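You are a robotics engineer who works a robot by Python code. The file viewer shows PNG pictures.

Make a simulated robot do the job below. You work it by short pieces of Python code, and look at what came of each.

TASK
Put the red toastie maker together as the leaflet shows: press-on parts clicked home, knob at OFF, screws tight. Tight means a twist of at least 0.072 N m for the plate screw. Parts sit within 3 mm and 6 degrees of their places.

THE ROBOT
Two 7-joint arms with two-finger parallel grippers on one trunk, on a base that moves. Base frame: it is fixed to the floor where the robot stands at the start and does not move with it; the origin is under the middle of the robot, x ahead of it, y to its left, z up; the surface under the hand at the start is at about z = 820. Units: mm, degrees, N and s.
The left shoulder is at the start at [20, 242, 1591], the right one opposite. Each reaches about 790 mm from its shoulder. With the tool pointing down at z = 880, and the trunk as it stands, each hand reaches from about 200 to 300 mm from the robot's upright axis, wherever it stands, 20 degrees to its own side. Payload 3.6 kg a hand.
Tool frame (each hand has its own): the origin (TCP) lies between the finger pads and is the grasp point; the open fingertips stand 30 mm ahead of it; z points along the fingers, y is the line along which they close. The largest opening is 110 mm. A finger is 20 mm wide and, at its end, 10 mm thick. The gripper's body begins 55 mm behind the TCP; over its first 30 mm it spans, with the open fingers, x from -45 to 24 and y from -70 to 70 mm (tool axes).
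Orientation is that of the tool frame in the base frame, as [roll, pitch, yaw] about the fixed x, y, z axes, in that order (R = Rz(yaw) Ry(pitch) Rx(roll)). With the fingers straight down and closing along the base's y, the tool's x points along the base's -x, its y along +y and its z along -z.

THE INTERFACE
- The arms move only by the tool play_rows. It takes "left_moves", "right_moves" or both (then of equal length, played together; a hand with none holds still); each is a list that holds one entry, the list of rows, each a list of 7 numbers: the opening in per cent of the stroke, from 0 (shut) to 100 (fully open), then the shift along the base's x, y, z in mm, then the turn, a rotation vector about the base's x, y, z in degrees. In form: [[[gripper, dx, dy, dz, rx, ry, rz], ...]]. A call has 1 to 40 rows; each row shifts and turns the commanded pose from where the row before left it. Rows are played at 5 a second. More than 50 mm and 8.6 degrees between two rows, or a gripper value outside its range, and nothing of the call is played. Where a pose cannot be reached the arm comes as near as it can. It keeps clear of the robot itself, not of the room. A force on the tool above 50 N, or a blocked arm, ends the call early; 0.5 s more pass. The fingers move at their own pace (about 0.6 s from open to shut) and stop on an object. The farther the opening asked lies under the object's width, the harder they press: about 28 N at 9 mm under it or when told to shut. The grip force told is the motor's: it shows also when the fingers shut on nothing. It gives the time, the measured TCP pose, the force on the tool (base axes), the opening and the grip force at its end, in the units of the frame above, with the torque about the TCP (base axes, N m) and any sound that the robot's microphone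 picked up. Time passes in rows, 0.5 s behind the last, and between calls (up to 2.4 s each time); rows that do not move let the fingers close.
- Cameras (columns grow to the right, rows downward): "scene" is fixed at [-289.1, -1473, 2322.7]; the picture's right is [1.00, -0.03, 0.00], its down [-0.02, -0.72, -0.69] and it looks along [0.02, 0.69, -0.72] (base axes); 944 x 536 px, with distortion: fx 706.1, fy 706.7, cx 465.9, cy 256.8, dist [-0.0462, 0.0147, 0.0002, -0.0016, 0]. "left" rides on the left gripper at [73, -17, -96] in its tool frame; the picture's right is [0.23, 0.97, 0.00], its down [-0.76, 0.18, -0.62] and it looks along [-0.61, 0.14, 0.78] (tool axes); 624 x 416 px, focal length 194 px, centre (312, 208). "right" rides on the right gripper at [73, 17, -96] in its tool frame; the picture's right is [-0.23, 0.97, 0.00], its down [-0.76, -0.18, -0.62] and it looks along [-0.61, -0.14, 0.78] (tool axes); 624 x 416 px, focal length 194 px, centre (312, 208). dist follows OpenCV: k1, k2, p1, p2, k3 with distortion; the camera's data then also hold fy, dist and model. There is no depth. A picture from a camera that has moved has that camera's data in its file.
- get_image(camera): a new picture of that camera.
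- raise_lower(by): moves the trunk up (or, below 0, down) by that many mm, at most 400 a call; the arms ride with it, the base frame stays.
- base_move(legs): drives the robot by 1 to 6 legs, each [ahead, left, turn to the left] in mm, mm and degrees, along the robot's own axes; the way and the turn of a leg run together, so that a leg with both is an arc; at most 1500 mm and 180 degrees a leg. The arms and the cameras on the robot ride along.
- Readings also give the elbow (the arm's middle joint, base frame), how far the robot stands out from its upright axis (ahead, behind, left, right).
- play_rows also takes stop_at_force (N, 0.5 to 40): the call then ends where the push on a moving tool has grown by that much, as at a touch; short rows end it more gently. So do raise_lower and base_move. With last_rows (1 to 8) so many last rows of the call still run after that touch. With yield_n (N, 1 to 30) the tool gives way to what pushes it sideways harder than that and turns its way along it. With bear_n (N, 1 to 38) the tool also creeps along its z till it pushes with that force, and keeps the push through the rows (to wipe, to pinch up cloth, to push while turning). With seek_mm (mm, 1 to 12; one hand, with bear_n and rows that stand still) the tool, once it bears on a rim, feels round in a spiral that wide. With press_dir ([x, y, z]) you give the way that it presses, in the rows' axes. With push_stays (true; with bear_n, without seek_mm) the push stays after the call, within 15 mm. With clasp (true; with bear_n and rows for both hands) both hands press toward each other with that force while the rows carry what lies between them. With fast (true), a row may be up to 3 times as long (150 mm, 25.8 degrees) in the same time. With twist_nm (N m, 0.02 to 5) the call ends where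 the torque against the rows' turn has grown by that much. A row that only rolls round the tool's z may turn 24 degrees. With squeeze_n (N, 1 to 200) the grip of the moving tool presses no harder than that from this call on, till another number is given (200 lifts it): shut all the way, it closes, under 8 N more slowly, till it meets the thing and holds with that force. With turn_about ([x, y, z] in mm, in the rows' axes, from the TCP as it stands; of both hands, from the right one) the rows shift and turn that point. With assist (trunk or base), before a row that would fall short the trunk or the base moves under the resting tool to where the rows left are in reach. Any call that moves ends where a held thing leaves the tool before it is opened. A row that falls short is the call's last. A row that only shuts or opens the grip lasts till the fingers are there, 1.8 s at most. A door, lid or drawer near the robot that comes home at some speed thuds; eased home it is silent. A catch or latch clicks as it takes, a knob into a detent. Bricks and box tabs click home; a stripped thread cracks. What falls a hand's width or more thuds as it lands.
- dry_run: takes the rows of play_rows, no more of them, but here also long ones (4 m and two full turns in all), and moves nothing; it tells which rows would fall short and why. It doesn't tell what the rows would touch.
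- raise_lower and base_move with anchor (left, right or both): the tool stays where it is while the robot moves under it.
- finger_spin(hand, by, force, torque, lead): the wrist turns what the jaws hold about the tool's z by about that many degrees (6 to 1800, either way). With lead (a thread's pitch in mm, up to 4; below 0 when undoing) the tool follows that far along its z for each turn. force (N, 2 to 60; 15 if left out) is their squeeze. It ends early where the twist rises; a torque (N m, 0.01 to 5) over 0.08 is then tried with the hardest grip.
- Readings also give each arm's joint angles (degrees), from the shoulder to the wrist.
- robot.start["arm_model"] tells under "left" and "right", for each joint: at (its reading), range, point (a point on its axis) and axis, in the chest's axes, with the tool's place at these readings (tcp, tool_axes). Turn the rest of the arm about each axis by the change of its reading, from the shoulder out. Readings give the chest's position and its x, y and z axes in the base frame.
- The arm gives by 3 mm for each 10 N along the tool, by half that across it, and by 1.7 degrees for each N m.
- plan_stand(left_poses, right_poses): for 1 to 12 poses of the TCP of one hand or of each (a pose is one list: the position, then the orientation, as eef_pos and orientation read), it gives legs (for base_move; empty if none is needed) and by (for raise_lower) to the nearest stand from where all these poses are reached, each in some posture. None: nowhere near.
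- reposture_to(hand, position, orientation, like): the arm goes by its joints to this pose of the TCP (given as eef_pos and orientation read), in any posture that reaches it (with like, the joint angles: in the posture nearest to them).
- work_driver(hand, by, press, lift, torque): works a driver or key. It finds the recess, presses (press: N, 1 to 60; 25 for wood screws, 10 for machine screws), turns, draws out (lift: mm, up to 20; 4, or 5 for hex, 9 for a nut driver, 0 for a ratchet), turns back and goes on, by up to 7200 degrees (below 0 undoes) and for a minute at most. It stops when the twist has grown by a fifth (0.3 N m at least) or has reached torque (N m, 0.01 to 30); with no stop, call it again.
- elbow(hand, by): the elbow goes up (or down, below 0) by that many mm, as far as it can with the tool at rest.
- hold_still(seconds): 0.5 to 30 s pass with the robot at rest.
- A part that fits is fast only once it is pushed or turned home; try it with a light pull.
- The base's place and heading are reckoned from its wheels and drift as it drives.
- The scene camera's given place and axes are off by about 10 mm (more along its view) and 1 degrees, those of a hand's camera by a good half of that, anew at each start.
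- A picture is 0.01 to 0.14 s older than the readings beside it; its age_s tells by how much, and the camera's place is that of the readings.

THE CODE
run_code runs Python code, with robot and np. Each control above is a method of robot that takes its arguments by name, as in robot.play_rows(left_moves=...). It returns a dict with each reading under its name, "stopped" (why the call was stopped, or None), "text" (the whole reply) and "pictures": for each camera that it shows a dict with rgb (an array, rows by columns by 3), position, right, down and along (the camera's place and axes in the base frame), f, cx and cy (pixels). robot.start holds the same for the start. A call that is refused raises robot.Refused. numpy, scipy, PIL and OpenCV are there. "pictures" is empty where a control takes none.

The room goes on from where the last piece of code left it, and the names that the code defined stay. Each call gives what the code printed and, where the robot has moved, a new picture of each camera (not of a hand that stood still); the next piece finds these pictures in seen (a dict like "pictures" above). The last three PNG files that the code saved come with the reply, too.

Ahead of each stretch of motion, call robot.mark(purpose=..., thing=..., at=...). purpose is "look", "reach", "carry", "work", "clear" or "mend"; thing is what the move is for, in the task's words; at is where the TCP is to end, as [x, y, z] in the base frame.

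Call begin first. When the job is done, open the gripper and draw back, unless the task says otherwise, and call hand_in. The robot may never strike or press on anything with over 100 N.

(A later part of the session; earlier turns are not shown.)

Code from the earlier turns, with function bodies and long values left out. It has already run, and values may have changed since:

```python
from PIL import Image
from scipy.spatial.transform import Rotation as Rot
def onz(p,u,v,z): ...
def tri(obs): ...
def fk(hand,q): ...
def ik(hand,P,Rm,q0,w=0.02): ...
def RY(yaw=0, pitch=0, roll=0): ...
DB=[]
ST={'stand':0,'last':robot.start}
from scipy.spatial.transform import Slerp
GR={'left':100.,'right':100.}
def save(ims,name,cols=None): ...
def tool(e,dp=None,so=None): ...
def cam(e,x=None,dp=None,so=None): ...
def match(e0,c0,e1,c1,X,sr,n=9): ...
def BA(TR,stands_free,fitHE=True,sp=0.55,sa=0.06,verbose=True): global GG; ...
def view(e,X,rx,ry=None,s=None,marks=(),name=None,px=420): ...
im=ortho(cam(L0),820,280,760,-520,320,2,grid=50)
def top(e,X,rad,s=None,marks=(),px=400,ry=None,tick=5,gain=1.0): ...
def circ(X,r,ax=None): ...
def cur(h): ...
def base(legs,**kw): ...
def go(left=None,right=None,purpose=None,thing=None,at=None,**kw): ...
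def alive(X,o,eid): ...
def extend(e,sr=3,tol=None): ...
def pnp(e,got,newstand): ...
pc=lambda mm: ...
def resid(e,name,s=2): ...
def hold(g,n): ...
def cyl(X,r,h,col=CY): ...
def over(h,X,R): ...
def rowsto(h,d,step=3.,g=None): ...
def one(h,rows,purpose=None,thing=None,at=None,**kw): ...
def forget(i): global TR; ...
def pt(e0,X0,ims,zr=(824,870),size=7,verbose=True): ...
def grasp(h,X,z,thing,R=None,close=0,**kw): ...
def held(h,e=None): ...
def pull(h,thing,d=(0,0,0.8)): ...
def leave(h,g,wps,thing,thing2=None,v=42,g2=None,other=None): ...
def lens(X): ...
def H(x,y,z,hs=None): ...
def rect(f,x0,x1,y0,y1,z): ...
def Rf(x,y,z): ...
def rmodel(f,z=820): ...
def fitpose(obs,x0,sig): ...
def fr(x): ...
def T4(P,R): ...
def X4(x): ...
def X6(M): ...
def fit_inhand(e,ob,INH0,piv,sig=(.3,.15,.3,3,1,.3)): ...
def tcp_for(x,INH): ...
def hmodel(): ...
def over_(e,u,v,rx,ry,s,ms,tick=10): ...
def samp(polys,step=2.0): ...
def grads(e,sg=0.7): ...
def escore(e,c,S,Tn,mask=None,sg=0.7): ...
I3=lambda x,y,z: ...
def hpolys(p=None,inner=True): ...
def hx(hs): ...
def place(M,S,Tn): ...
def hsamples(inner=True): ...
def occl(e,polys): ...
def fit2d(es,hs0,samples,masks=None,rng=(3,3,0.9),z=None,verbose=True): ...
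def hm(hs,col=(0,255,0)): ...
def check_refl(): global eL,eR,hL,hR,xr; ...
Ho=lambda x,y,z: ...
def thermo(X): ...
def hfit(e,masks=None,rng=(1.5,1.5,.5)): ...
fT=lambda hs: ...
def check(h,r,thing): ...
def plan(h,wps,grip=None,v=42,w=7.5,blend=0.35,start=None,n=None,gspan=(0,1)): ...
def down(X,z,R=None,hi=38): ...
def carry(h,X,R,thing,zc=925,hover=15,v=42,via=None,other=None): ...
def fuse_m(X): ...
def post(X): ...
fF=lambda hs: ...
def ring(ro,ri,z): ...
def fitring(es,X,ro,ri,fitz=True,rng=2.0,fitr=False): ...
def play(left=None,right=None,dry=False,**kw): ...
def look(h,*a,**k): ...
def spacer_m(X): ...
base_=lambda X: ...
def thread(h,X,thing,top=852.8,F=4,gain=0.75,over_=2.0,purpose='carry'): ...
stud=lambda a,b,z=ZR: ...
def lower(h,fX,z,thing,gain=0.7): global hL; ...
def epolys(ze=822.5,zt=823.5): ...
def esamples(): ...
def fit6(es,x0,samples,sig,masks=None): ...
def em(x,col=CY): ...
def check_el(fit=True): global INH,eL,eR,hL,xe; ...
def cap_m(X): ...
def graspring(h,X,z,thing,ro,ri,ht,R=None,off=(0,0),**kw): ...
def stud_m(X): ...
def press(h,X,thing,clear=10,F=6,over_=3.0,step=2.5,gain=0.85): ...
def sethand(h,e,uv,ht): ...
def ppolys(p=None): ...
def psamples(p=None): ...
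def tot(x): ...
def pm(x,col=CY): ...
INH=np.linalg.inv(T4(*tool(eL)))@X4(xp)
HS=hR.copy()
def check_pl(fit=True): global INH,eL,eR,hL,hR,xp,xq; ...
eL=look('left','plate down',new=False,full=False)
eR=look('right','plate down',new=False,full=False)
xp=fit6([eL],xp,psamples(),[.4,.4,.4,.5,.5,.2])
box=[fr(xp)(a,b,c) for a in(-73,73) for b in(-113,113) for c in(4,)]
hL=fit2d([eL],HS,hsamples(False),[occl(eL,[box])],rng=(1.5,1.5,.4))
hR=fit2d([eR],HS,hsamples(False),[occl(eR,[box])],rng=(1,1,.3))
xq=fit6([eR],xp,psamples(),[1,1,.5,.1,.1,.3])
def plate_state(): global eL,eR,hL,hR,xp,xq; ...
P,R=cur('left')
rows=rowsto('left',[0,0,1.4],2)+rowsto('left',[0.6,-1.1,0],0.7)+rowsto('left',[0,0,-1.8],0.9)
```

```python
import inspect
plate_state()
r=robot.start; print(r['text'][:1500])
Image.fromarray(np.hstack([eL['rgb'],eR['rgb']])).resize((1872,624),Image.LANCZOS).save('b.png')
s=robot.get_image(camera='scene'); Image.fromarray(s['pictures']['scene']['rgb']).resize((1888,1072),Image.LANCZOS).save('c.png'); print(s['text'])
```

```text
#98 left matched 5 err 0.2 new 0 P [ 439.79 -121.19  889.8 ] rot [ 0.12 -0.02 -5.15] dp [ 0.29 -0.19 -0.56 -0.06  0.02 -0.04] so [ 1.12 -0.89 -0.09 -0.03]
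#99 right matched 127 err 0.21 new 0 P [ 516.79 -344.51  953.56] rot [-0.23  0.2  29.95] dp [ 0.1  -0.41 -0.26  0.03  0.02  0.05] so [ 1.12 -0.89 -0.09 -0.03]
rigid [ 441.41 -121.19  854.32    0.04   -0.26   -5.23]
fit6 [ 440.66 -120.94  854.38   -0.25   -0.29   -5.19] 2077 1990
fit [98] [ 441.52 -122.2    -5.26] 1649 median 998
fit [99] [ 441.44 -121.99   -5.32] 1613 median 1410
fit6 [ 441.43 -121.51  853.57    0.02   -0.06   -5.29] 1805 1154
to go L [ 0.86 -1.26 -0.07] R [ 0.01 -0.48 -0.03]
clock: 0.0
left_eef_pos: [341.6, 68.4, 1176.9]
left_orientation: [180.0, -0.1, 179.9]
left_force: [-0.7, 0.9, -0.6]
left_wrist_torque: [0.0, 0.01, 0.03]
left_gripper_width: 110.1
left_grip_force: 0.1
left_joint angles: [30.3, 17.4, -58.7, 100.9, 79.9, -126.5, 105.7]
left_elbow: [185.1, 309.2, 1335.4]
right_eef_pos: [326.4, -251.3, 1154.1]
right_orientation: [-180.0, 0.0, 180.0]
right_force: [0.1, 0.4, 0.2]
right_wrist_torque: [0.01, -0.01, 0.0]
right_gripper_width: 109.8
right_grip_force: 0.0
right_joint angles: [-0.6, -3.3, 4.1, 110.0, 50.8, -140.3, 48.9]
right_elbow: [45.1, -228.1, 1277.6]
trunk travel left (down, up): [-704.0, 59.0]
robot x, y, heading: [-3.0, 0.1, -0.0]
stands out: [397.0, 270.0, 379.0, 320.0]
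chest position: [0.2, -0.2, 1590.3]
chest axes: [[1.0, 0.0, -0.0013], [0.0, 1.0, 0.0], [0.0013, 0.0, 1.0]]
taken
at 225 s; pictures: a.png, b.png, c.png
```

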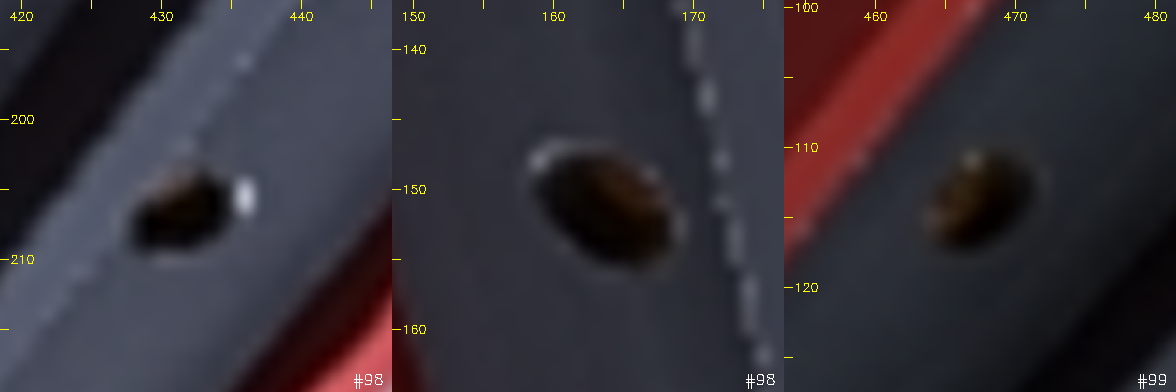

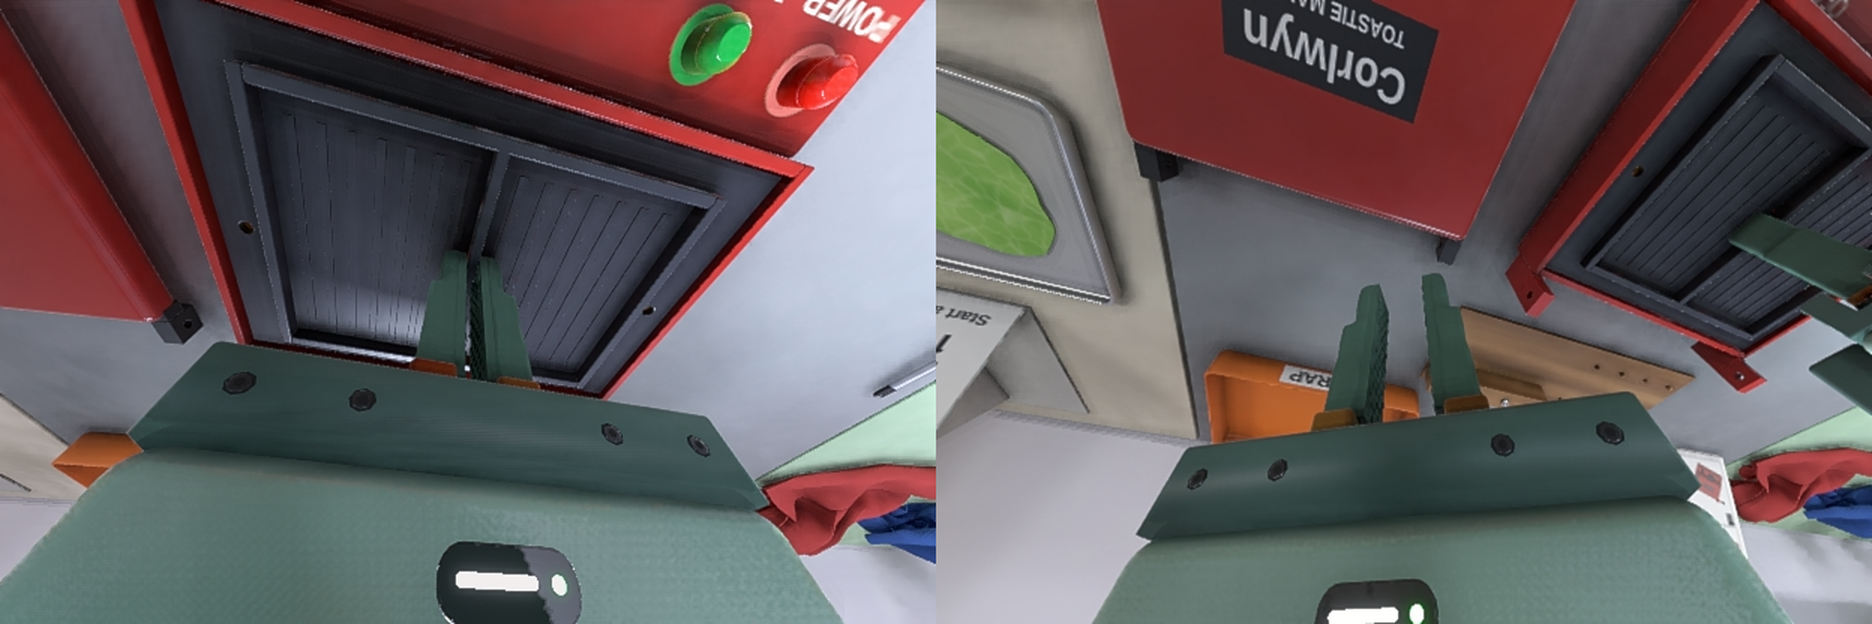

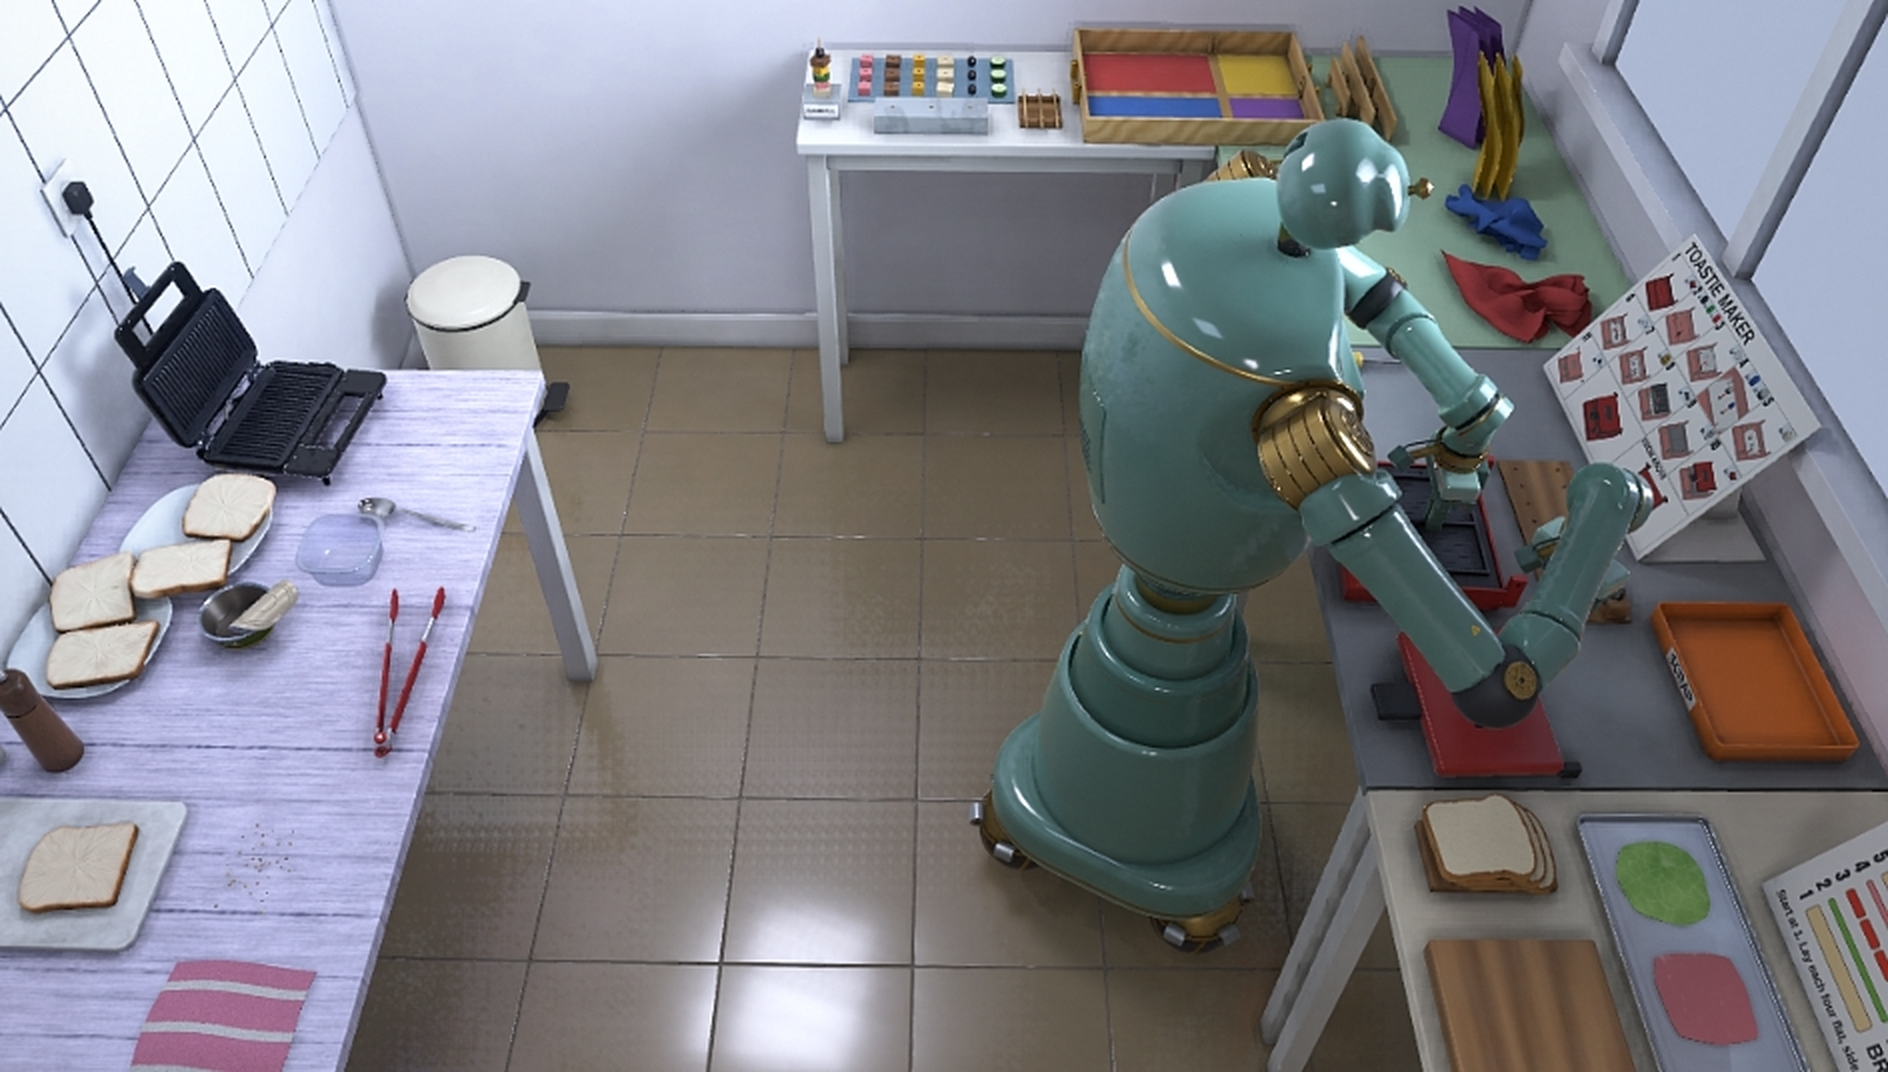

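```python
def rpy(R): return [float(a) for a in Rot.from_matrix(R).as_euler('xyz',degrees=True)]
def PO(p,R): return [float(a) for a in p]+rpy(R)
for nm,L,Rr in [('screws',None,[PO((677,-147,880),RY(0)),PO((677,-147,930),RY(0)),PO((451,-19,890),RY(0)),PO((432,-225,890),RY(0))]),
               ('driver',[PO((338,267,834),RY(0,88))],None),
               ('drive',[PO((451,-19,1040),RY(0)),PO((432,-225,1040),RY(0))],None),
               ('all',[PO((338,267,834),RY(0,88)),PO((451,-19,1040),RY(0)),PO((432,-225,1040),RY(0))],None)]:
    kw={}
    if L: kw['left_poses']=L
    if Rr: kw['right_poses']=Rr
    print(nm,robot.plan_stand(**kw)['text'])
for k,v in robot.start['arm_model']['left'].items(): print(k,v)
```

```text
screws legs: [[0.0, 0.0, 30.0]]
by: 0.0
driver legs: []
by: 0.0
drive legs: []
by: 0.0
all legs: []
by: 0.0
at [30.3, 17.42, -58.73, 100.87, 79.93, -126.48, 105.73]
range [[-66.0, 170.0], [-23.0, 147.0], [-147.0, 147.0], [2.0, 144.0], [-164.0, 164.0], [-164.0, 164.0], [-172.0, 172.0]]
point [[19.6, 173.7, 0.3], [19.6, 241.7, 0.3], [64.6, 269.8, -76.8], [186.6, 311.3, -255.5], [247.5, 236.4, -260.9], [340.7, 68.5, -222.5], [340.8, 68.5, -277.5]]
axis [[0.0, -1.0, 0.0], [0.8633, 0.0, 0.5047], [-0.4816, -0.2993, 0.8237], [-0.6594, -0.4954, -0.5655], [-0.4761, 0.8573, -0.1959], [-0.834, 0.2344, 0.4995], [-0.0009, -0.0002, 1.0]]
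slides [False, False, False, False, False, False, False]
tcp [340.9, 68.6, -412.5]
tool_axes [[-1.0, -0.0002, -0.0009], [-0.0002, 1.0, 0.0002], [0.0009, 0.0002, -1.0]]
at 225 s; pictures: scene
```

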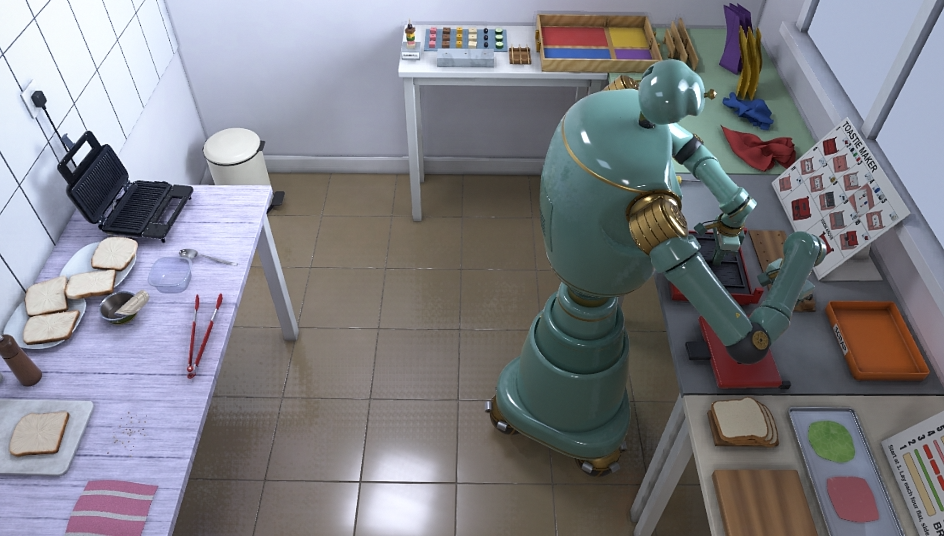

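```python
r=ST['last']; print(r['text'])
def chest(dx=0,dy=0,dz=0):
    r=ST['last']; return np.array(r['chest position'])+[dx,dy,dz], np.array(r['chest axes']).T
def track(h,poses,d=(0,0,0),q=None,n=6,verbose=True):
    C,A=chest(*d); q=np.array(ST['last'][h+'_joint angles']) if q is None else q
    P0,R0=fk(h,q)[:2]; P0=C+A@P0; R0=A@R0
    for P1,R1 in poses:
        sl=Slerp([0,1],Rot.from_matrix([R0,R1])); worst=0
        for s in np.linspace(0,1,n+1)[1:]:
            q,ep,er=ik(h,A.T@(P0+(np.array(P1)-P0)*s-C),A.T@sl(s).as_matrix(),q); worst=max(worst,ep,er)
        pts=fk(h,q)[2]@A.T+C
        if verbose: print(np.round(P1),q.round(),'err %.1f'%worst,'el',pts[3].round(),'wr',pts[5].round())
        P0,R0=np.array(P1,float),R1
    return q
for sgn in (1,-1):
    print(sgn); track('left',[((440,-121,940),RY(-5)),((400,60,980),RY(60*sgn,0)),((350,200,960),RY(120*sgn,-20)),((300,255,900),RY(180*sgn,-55)),((280,267,834),RY(180*sgn,-90)),((338,267,834),RY(180*sgn,-90)),((338,267,930),RY(180*sgn,-90)),((400,150,1080),RY(180*sgn,-30)),((451,-19,1050),RY(120*sgn,0))],d=(40,0,0))
track('right',[((640,-170,950),RY(0)),((677,-147,880),RY(0)),((677,-147,930),RY(0)),((451,-19,930),RY(-5)),((451,-19,890),RY(-5)),((432,-225,890),RY(-5))],d=(40,0,0))
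```

```text
clock: 225.3
left_eef_pos: [438.0, -121.1, 889.9]
left_orientation: [179.8, 0.0, 175.0]
left_force: [-1.7, 2.6, 9.3]
left_wrist_torque: [0.03, 0.12, -0.05]
left_gripper_width: 4.7
left_grip_force: 28.1
left_joint angles: [53.7, 14.1, -76.4, 106.1, 95.7, -126.7, 122.8]
left_elbow: [383.0, 160.2, 1041.2]
right_eef_pos: [515.4, -343.5, 953.9]
right_orientation: [-179.8, -0.2, -150.1]
right_force: [-0.6, -0.7, -0.3]
right_wrist_torque: [-0.01, 0.04, -0.03]
right_gripper_width: 19.8
right_grip_force: 0.0
right_joint angles: [50.9, 41.3, -51.8, 112.0, 110.9, -134.1, 75.2]
right_elbow: [337.0, -559.0, 1081.8]
left joints allow a turn about the tool's z of: [290.0, -50.0]
trunk travel left (down, up): [-359.0, 404.0]
robot x, y, heading: [91.0, -128.2, 0.0]
stands out: [481.0, 309.0, 348.0, 506.0]
chest position: [127.6, -130.7, 1245.2]
chest axes: [[0.995, -0.001, -0.0995], [0.001, 1.0, -0.0001], [0.0995, 0.0, 0.995]]
1
[ 440 -121  940] [  62.   15.  -81.  118.  108. -130.  139.] err 0.0 el [ 447.  163. 1076.] wr [ 440. -121. 1130.]
[400  60 980] [ 128.   34. -145.  142.   98.  -55.  170.] err 10.4 el [ 427.  272. 1365.] wr [ 422.   60. 1168.]
[350 200 960] [ 43. 108. -78. 142.  94. -42. 161.] err 25.2 el [ 150.  416. 1303.] wr [ 335.  279. 1128.]
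[300 255 900] [  92.  145. -145.  137.   59.   -3.  170.] err 30.0 el [ -59.  304. 1235.] wr [ 157.  296. 1043.]
[280 267 834] [  11.   64. -115.   95.   34.  143.   93.] err 57.2 el [ 191.  379. 1081.] wr [ 90. 267. 834.]
[338 267 834] [  23.   65. -120.   97.   47.  133.  101.] err 0.0 el [ 221.  382. 1090.] wr [148. 267. 834.]
[338 267 930] [  28.   82. -122.  120.   44.  125.   99.] err 0.0 el [ 200.  416. 1173.] wr [148. 267. 930.]
[ 400  150 1080] [ -0. 145. -24. 142. 158. -13. 170.] err 82.3 el [ 241.  300. 1488.] wr [ 399.  247. 1251.]
[ 451  -19 1050] [-35. 145.  29. 132. 144. -39. 170.] err 59.4 el [ 379.  278. 1427.] wr [ 485.   87. 1237.]
-1
[ 440 -121  940] [  62.   15.  -81.  118.  108. -130.  139.] err 0.0 el [ 447.  163. 1076.] wr [ 440. -121. 1130.]
[400  60 980] [  50.   48.  -60.  142.  122. -139.   76.] err 11.4 el [ 355.  327. 1091.] wr [ 420.   55. 1166.]
[350 200 960] [  29.   71.  -51.  142.  102. -133.   -6.] err 50.9 el [ 252.  399. 1138.] wr [ 400.  151. 1115.]
[300 255 900] [-37.  95. -59. 136. -46. -89. -17.] err 82.4 el [ 202.  424. 1237.] wr [ 144.  255. 1009.]
[280 267 834] [ -32.   62.  -56.   95.  -72. -109.    7.] err 0.0 el [  97.  376. 1102.] wr [ 90. 267. 834.]
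[338 267 834] [ -25.   64.  -56.   97.  -71. -100.    2.] err 0.0 el [ 120.  381. 1099.] wr [148. 267. 834.]
[338 267 930] [ -34.   81.  -54.  120.  -61. -110.   -1.] err 0.0 el [ 155.  416. 1178.] wr [148. 267. 930.]
[ 400  150 1080] [ -4. 145.  -8. 142. -74.  29.  35.] err 82.3 el [ 258.  293. 1489.] wr [ 423.  195. 1272.]
[ 451  -19 1050] [ -64.  145.   69.  134. -108.   84.  131.] err 59.5 el [ 446.  267. 1328.] wr [ 451.   -9. 1242.]
[ 640 -170  950] [  64.    8.  -61.   77.  100. -129.  102.] err 0.0 el [ 461. -392. 1093.] wr [ 640. -170. 1140.]
[ 677 -147  880] [  64.   -2.  -61.   51.   82. -109.   80.] err 0.0 el [ 457. -335. 1090.] wr [ 677. -147. 1070.]
[ 677 -147  930] [  67.   -0.  -60.   58.   90. -119.   88.] err 0.0 el [ 466. -345. 1105.] wr [ 677. -147. 1120.]
[451 -19 930] [  61.   -7.  -81.   92.  101. -129.  144.] err 0.0 el [ 440. -304. 1072.] wr [ 451.  -19. 1120.]
[451 -19 890] [  55.   -7.  -82.   89.   92. -125.  137.] err 0.0 el [ 423. -305. 1049.] wr [ 451.  -19. 1080.]
[ 432 -225  890] [  51.   31.  -79.  125.   94. -124.  135.] err 0.0 el [ 391. -510. 1050.] wr [ 432. -225. 1080.]
at 225 s; pictures: none, as the robot has not moved
```

```python
robot.mark(purpose='clear',thing='plate',at=[438,-121,892])
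play(left=rowsto('left',(0,0,2.2),1.2)+hold(pc(14),1))
P=cur('left')[0]
L=plan('left',[((P[0],P[1],925),None,25),((450,60,940),RY(-45)),((420,255,930),RY(-90))],grip=pc(44),gspan=(0.3,0.9))
Rr=plan('right',[((600,-200,945),RY(8)),((645,-147,922),RY(0))],n=len(L)-4)
Rr=hold(GR['right'],4)+Rr
print(len(L)); go(L,Rr,'reach','plate screw',(645,-147,922))
eL=look('left','driver'); eR=look('right','screws')
Image.fromarray(np.hstack([eL['rgb'],eR['rgb']])).resize((1872,624),Image.LANCZOS).save('b.png')
```

```text
t 226.2 stopped: None
  left [439.7, -120.6, 889.0] [179.8, 0.1, 175.0] F [1.2, -0.5, 1.7] T [-0.02, -0.01, 0.0] w 13.4 g 0.0 q [53.6, 14.2, -76.5, 106.3, 95.5, -126.6, 122.9] el [382.0, 161.3, 1040.1]
  > left joints allow a turn about the tool's z of: [300.0, -50.0]
  base [91.1, -128.3, 0.0] chest [127.1, -129.7, 1245.0]
14
dry: every row is in reach
t 229.6 stopped: None
  left [416.7, 257.1, 928.4] [-179.7, -0.2, 90.1] F [-0.1, -0.2, -0.3] T [0.01, 0.01, 0.01] w 43.8 g 0.0 q [13.0, 78.7, -26.7, 124.7, 99.2, -97.7, -20.4] el [181.7, 413.0, 1176.2]
  right [643.5, -145.4, 923.2] [179.8, 0.0, -179.9] F [0.1, -1.1, -0.7] T [-0.03, -0.05, 0.02] w 19.8 g 0.1 q [66.3, -2.0, -57.7, 54.1, 86.7, -117.6, 84.6] el [425.4, -336.1, 1104.2]
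  > left joints allow a turn about the tool's z of: [150.0, -190.0]
  > right joints allow a turn about the tool's z of: [90.0, -250.0]
  base [91.1, -128.3, 0.0] chest [127.1, -129.2, 1245.1]
#100 left matched 10 err 2.06 new 1 P [417.97 256.21 928.79] rot [ -0.22   0.29 -90.  ] dp [ 0.25  0.27  0.47  0.01 -0.03  0.01] so [ 1.11 -0.95 -0.12 -0.02]
#101 right matched 44 err 0.36 new 25 P [ 645.   -146.47  923.25] rot [0.15 0.04 0.05] dp [ 0.34 -0.22  0.06 -0.06  0.01 -0.09] so [ 1.12 -0.95 -0.11 -0.02]
at 230 s; pictures: scene, right, left, b.png
```

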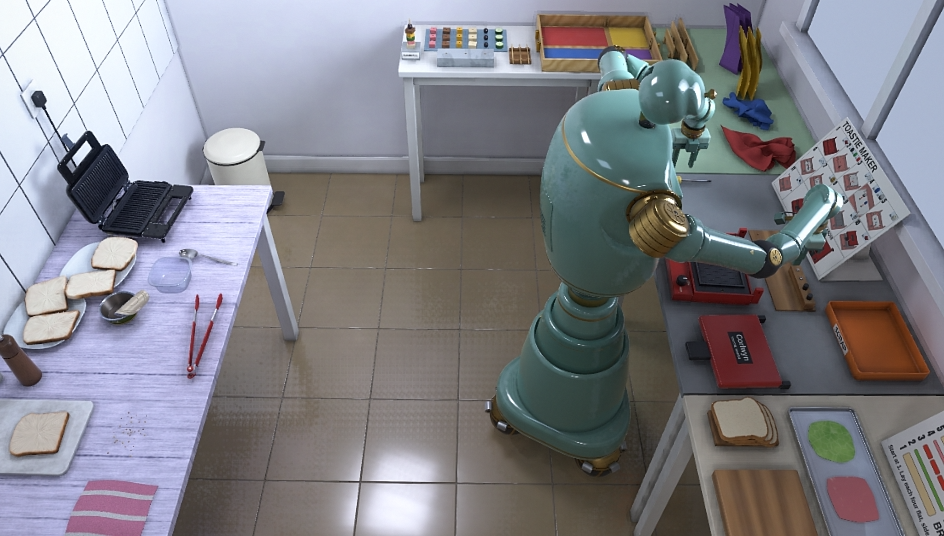

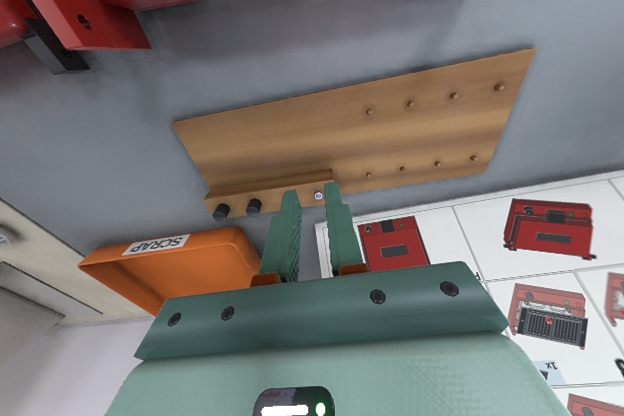

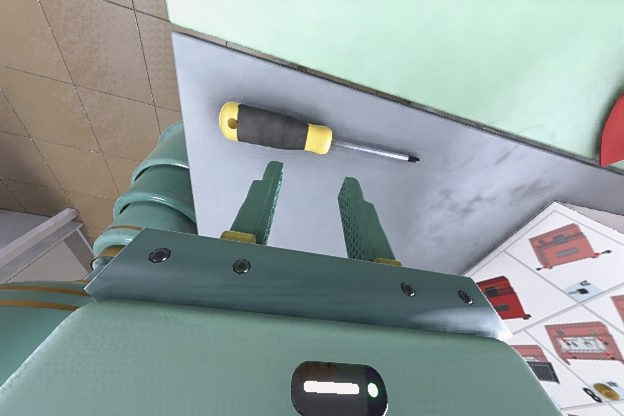

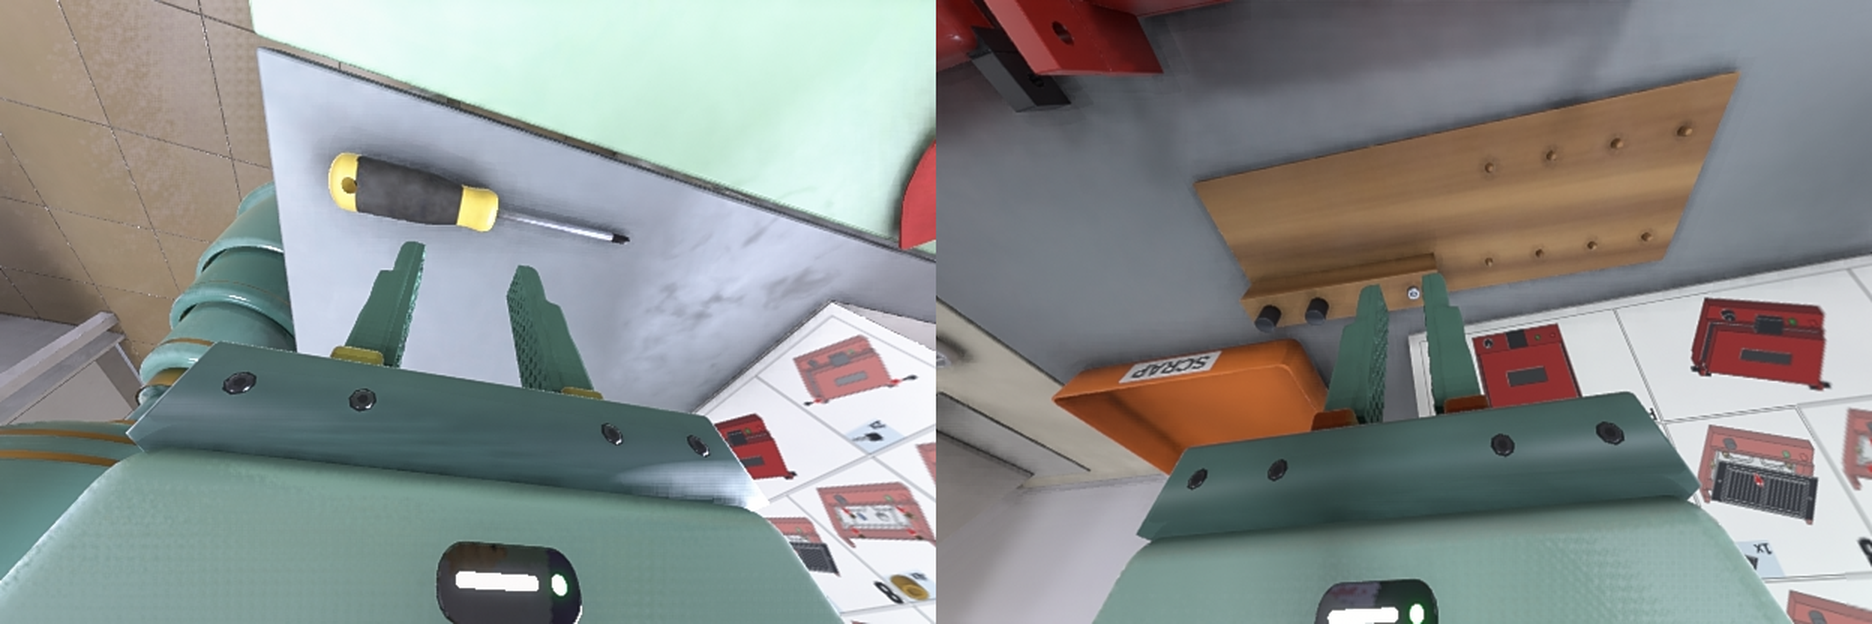

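```python
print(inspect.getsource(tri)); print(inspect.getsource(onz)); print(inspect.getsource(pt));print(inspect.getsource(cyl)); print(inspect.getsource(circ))
print([(d['id'],d['cam'],d['tag']) for d in DB if d['cam']=='scene' or d['tag']=='leaflet'])
print('leaflet corner on z', [onz(cam(eR),(315,223),z).round() for z in (825,840,860,880)])
save([top(eL,(420,268,834),25,ry=25,px=300)],'a.png')
im=np.rot90(top(eL,(415,268,834),140,ry=50,px=1800,tick=10),-1); Image.fromarray(im).save('a.png')
ids=[35,37,40,44,68,75,79,101]
save([view(DB[i],(677,-147,853),12,px=360) for i in ids],'b.png',4)
```

```text
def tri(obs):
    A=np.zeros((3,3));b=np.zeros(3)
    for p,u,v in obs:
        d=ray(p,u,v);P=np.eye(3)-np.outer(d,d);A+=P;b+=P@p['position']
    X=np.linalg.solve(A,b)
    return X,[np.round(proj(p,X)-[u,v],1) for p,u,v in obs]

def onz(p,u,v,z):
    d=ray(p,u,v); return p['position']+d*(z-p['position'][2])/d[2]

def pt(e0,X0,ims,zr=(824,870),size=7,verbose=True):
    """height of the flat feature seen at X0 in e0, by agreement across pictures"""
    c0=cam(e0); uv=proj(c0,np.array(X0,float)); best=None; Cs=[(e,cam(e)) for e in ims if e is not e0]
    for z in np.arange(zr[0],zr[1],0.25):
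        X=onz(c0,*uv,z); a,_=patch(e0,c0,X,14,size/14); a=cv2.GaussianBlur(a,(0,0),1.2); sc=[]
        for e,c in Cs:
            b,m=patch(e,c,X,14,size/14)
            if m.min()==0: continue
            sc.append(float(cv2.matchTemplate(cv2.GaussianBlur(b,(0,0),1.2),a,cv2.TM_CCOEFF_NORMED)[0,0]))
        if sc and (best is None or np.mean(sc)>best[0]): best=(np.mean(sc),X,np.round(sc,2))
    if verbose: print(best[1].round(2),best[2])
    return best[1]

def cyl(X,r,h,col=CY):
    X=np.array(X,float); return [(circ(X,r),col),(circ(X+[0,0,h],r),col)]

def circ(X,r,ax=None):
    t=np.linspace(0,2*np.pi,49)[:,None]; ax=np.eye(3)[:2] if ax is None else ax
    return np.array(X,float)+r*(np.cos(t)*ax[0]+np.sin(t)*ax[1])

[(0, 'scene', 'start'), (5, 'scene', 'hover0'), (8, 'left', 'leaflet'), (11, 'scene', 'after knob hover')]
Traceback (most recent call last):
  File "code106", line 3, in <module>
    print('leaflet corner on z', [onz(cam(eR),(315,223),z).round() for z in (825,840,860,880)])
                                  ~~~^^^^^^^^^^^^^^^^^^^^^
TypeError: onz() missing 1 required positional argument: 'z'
at 230 s; pictures: none, as the robot has not moved
```

```python
print('leaflet corner on z', [onz(cam(eR),315,223,z).round() for z in (825,840,860,880)])
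print(tri([(cam(eR),315,223),(cam(DB[0]),818,280)]))
im=np.rot90(top(eL,(415,268,834),140,ry=50,px=1800,tick=10),-1); Image.fromarray(im).save('a.png')
ids=[35,37,40,44,68,75,79,101]
save([view(DB[i],(677,-147,853),12,px=360) for i in ids],'b.png',4)
save([view(DB[i],(676,-183,853),12,px=360) for i in ids],'c.png',4)
```

```text
leaflet corner on z [array([ 734., -162.,  825.]), array([ 721., -159.,  840.]), array([ 703., -156.,  860.]), array([ 685., -152.,  880.])]
Traceback (most recent call last):
  File "code107", line 2, in <module>
    print(tri([(cam(eR),315,223),(cam(DB[0]),818,280)]))
                                  ~~~^^^^^^^
  File "code16", line 24, in cam
    P,R=tool(e,dp,so); c,Rc=he(e['cam'],x); Rw=R@Rc
        ~~~~^^^^^^^^^
  File "code16", line 20, in tool
    if 'Pf' not in e: fuse(e)
                      ~~~~^^^
  File "code16", line 7, in fuse
    R2=Rc@NOM[h][1].T
          ~~~^^^
KeyError: 'scene'
at 230 s; pictures: none, as the robot has not moved
```

```python
import cv2
sift=cv2.SIFT_create()
def up(e,k=2): return cv2.resize(cv2.cvtColor(e['rgb'],cv2.COLOR_RGB2GRAY),None,fx=k,fy=k,interpolation=cv2.INTER_CUBIC)
k1,d1=sift.detectAndCompute(up(eR),None); PP=[]
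for i in [8,35,37,40,44,68,75,79,100]:
    k2,d2=sift.detectAndCompute(up(DB[i]),None)
    for m,n in cv2.BFMatcher().knnMatch(d1,d2,k=2):
        if m.distance<0.75*n.distance:
            a=(np.array(k1[m.queryIdx].pt)-.5)/2; b=(np.array(k2[m.trainIdx].pt)-.5)/2
            if a[0]>330 and a[1]>185:
                X,er=tri([(cam(eR),*a),(cam(DB[i]),*b)])
                if np.abs(er).max()<1.5 and 700<X[0]<1100: PP.append(X); print(i,X.round())
im=np.rot90(top(eL,(415,268,834),140,ry=50,px=1800,tick=10),-1); Image.fromarray(im).save('a.png')
ids=[35,37,40,44,68,75,79,101]
save([view(DB[i],(677,-147,853),12,px=360) for i in ids],'b.png',4)
save([view(DB[i],(676,-183,853),12,px=360) for i in ids],'c.png',4)
```

```text
8 [781.   7. 907.]
8 [781.   7. 907.]
8 [805.  13. 948.]
8 [805.  13. 948.]
8 [801.  16. 943.]
8 [790.  28. 923.]
8 [802.  17. 945.]
8 [785.  35. 912.]
8 [793.  27. 929.]
8 [794.  28. 930.]
8 [792.  31. 926.]
8 [791.  33. 925.]
8 [793.  32. 929.]
8 [795.  31. 932.]
8 [791.  34. 926.]
8 [803.  26. 946.]
8 [794.  35. 930.]
8 [807.  26. 949.]
8 [793.  39. 927.]
8 [794.  38. 929.]
8 [797.  35. 937.]
8 [792.  41. 927.]
8 [792.  41. 927.]
8 [794.  41. 929.]
8 [794.  42. 931.]
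8 [795.  42. 936.]
8 [799.  44. 939.]
8 [801.  43. 943.]
8 [798.  48. 936.]
8 [795.  50. 933.]
8 [806.  41. 952.]
8 [795.  62. 935.]
8 [796.  61. 936.]
8 [797.  66. 937.]
8 [808.  56. 959.]
8 [801.  69. 945.]
8 [801.  74. 944.]
8 [796.  83. 934.]
44 [ 739. -106.  840.]
44 [740. -98. 840.]
44 [739.   8. 830.]
44 [745.  15. 827.]
44 [740.  71. 839.]
44 [740.  71. 839.]
44 [750.  67. 851.]
44 [745.  77. 848.]
44 [741.  76. 848.]
44 [749.  80. 849.]
44 [748.  80. 852.]
44 [752.  87. 848.]
44 [746. 133. 857.]
68 [743. -97. 837.]
68 [742. -39. 836.]
68 [740.   6. 832.]
68 [739.   8. 832.]
68 [776.   7. 895.]
68 [778.   9. 896.]
68 [777.   7. 900.]
68 [781.   9. 900.]
68 [732.  40. 830.]
75 [743. -97. 837.]
75 [741. -87. 836.]
75 [742. -67. 836.]
75 [743. -39. 836.]
75 [738.   7. 832.]
75 [740.  11. 832.]
75 [779.   8. 901.]
75 [759.  44. 869.]
75 [763.  42. 876.]
75 [762.  46. 871.]
75 [765.  42. 879.]
75 [766.  41. 882.]
100 [799.  65. 937.]
100 [797.  68. 933.]
100 [799.  67. 941.]
at 230 s; pictures: a.png, b.png, c.png
```

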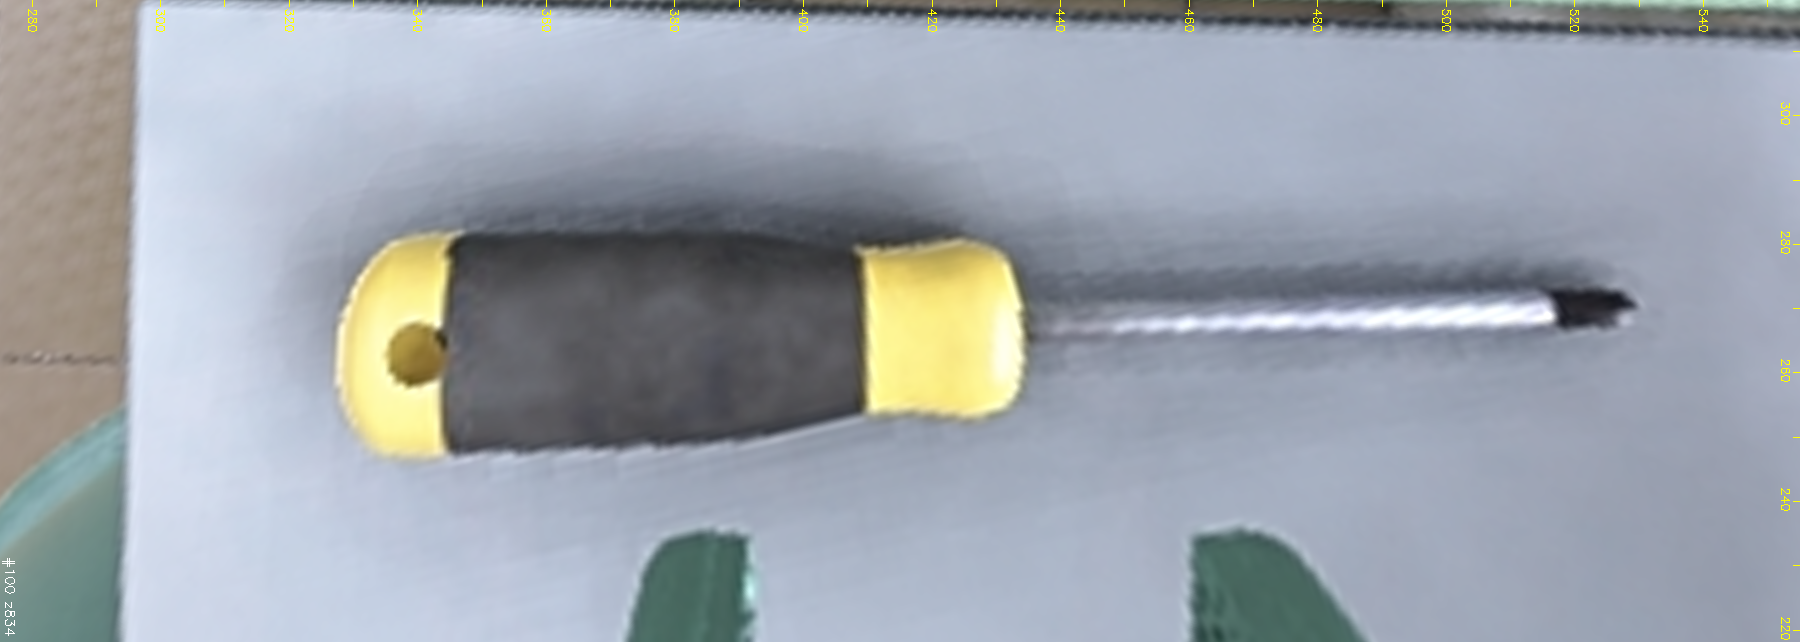

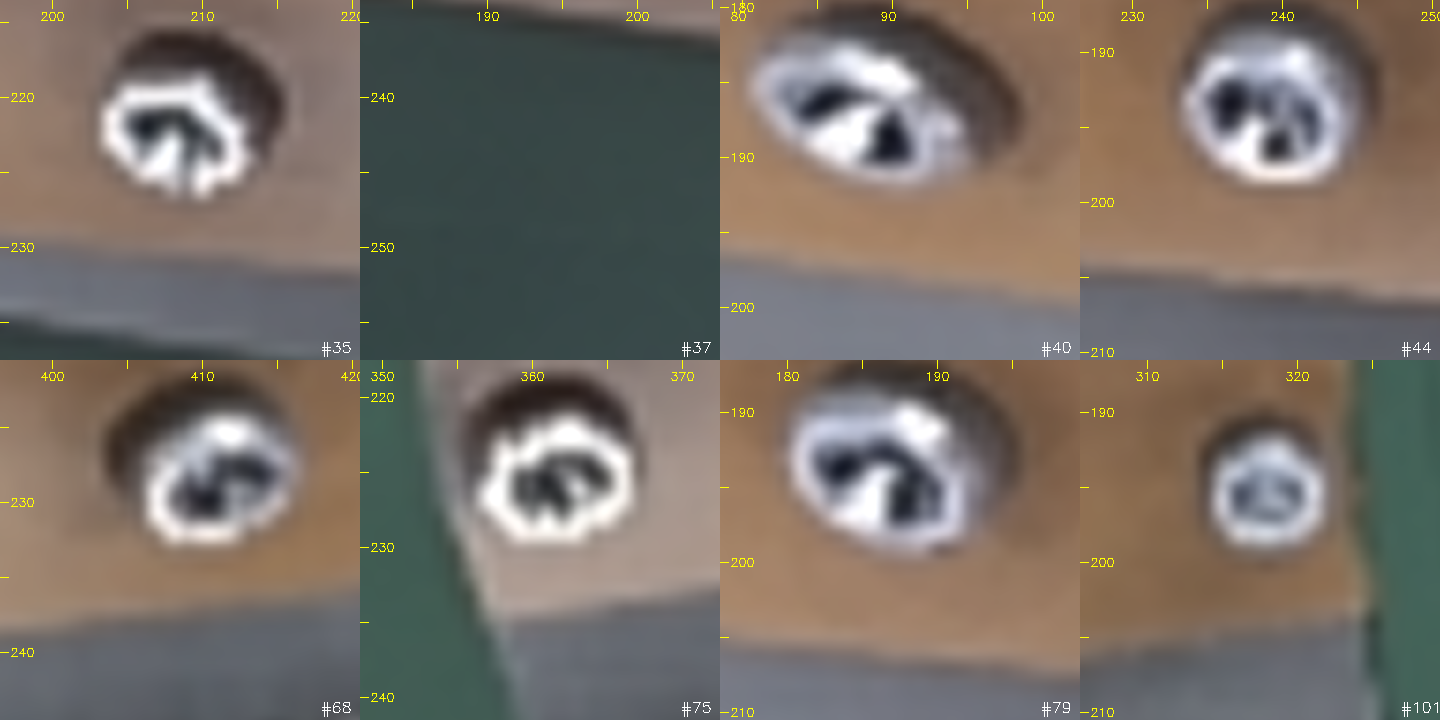

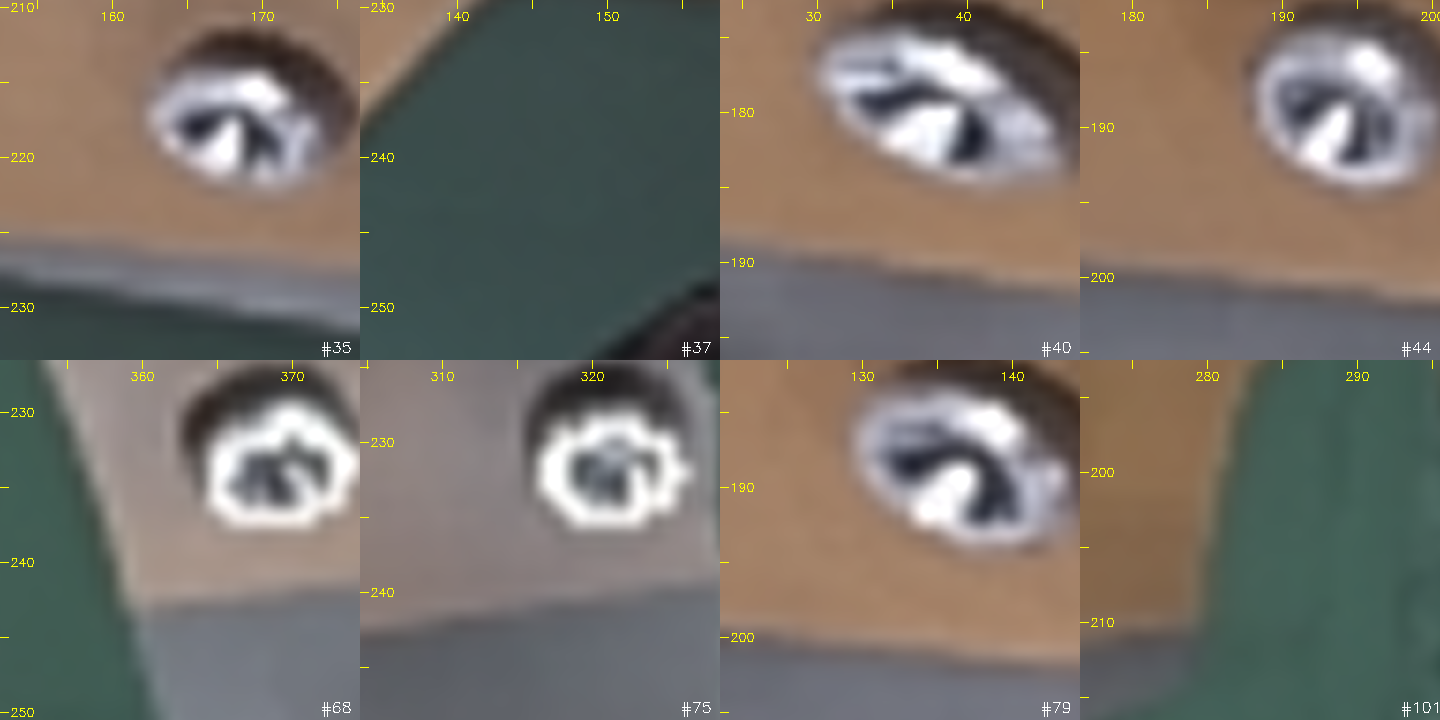

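```python
obsA={35:(208.2,222.7),40:(87.8,187.0),44:(238.9,194.2),68:(411,228.7),75:(361.7,225.9),79:(186,194.4),101:(318,195.6)}
obsB={35:(168,218.3),40:(38,179.8),44:(194,189),68:(369.4,233.7),75:(321.2,232),79:(136.7,189.2)}
for o in (obsA,obsB): print(tri([(cam(DB[i]),*u) for i,u in o.items()]))
robot.mark(purpose='reach',thing='plate screw',at=[675,-147,922])
base([[30,0,0]])
eR=look('right','screws'); eL=look('left','driver')
Image.fromarray(np.hstack([eL['rgb'],eR['rgb']])).resize((1872,624),Image.LANCZOS).save('b.png')
```

```text
(array([ 672.09732771, -146.01868748,  853.776982  ]), [array([ 0. , -0.3]), array([-0.4,  0.4]), array([ 0.1, -0.2]), array([0.1, 0.2]), array([-0.1, -0.2]), array([ 0.3, -0.1]), array([-0.1,  0.1])])
(array([ 670.74833649, -177.96276585,  853.57279059]), [array([ 0.1, -0. ]), array([-0.2,  0.2]), array([-0. ,  0.1]), array([-0.2,  0.2]), array([ 0.2, -0.3]), array([-0.1, -0.3])])
t 230.9 stopped: None
  left [446.5, 256.9, 927.6] [-179.7, -0.2, 90.1] F [0.8, -0.3, -1.1] T [-0.02, 0.04, -0.04] w 43.8 g 0.2 q [13.1, 78.7, -26.8, 124.7, 99.3, -97.8, -20.3] el [212.7, 415.8, 1172.7]
  right [673.4, -146.7, 922.3] [179.7, 0.0, -179.9] F [0.2, -0.3, -0.2] T [-0.03, 0.02, 0.01] w 19.8 g 0.0 q [66.2, -2.0, -57.7, 54.2, 86.6, -117.5, 84.6] el [453.3, -337.5, 1104.2]
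  base [120.4, -132.2, -0.1] chest [157.0, -129.4, 1245.3]
#102 right matched 67 err 0.44 new 22 P [ 674.55 -146.42  922.96] rot [0.25 0.08 0.12] dp [ 0.   -0.    0.35 -0.04  0.04  0.  ] so [ 1.52 -0.76  0.57 -0.01]
#103 left matched 10 err 3.02 new 2 P [449.1  256.08 928.75] rot [ -0.28   0.28 -89.93] dp [ 0.07  0.05 -0.1  -0.   -0.    0.  ] so [ 1.6  -0.67  0.52 -0.02]
at 231 s; pictures: scene, right, left, b.png
```

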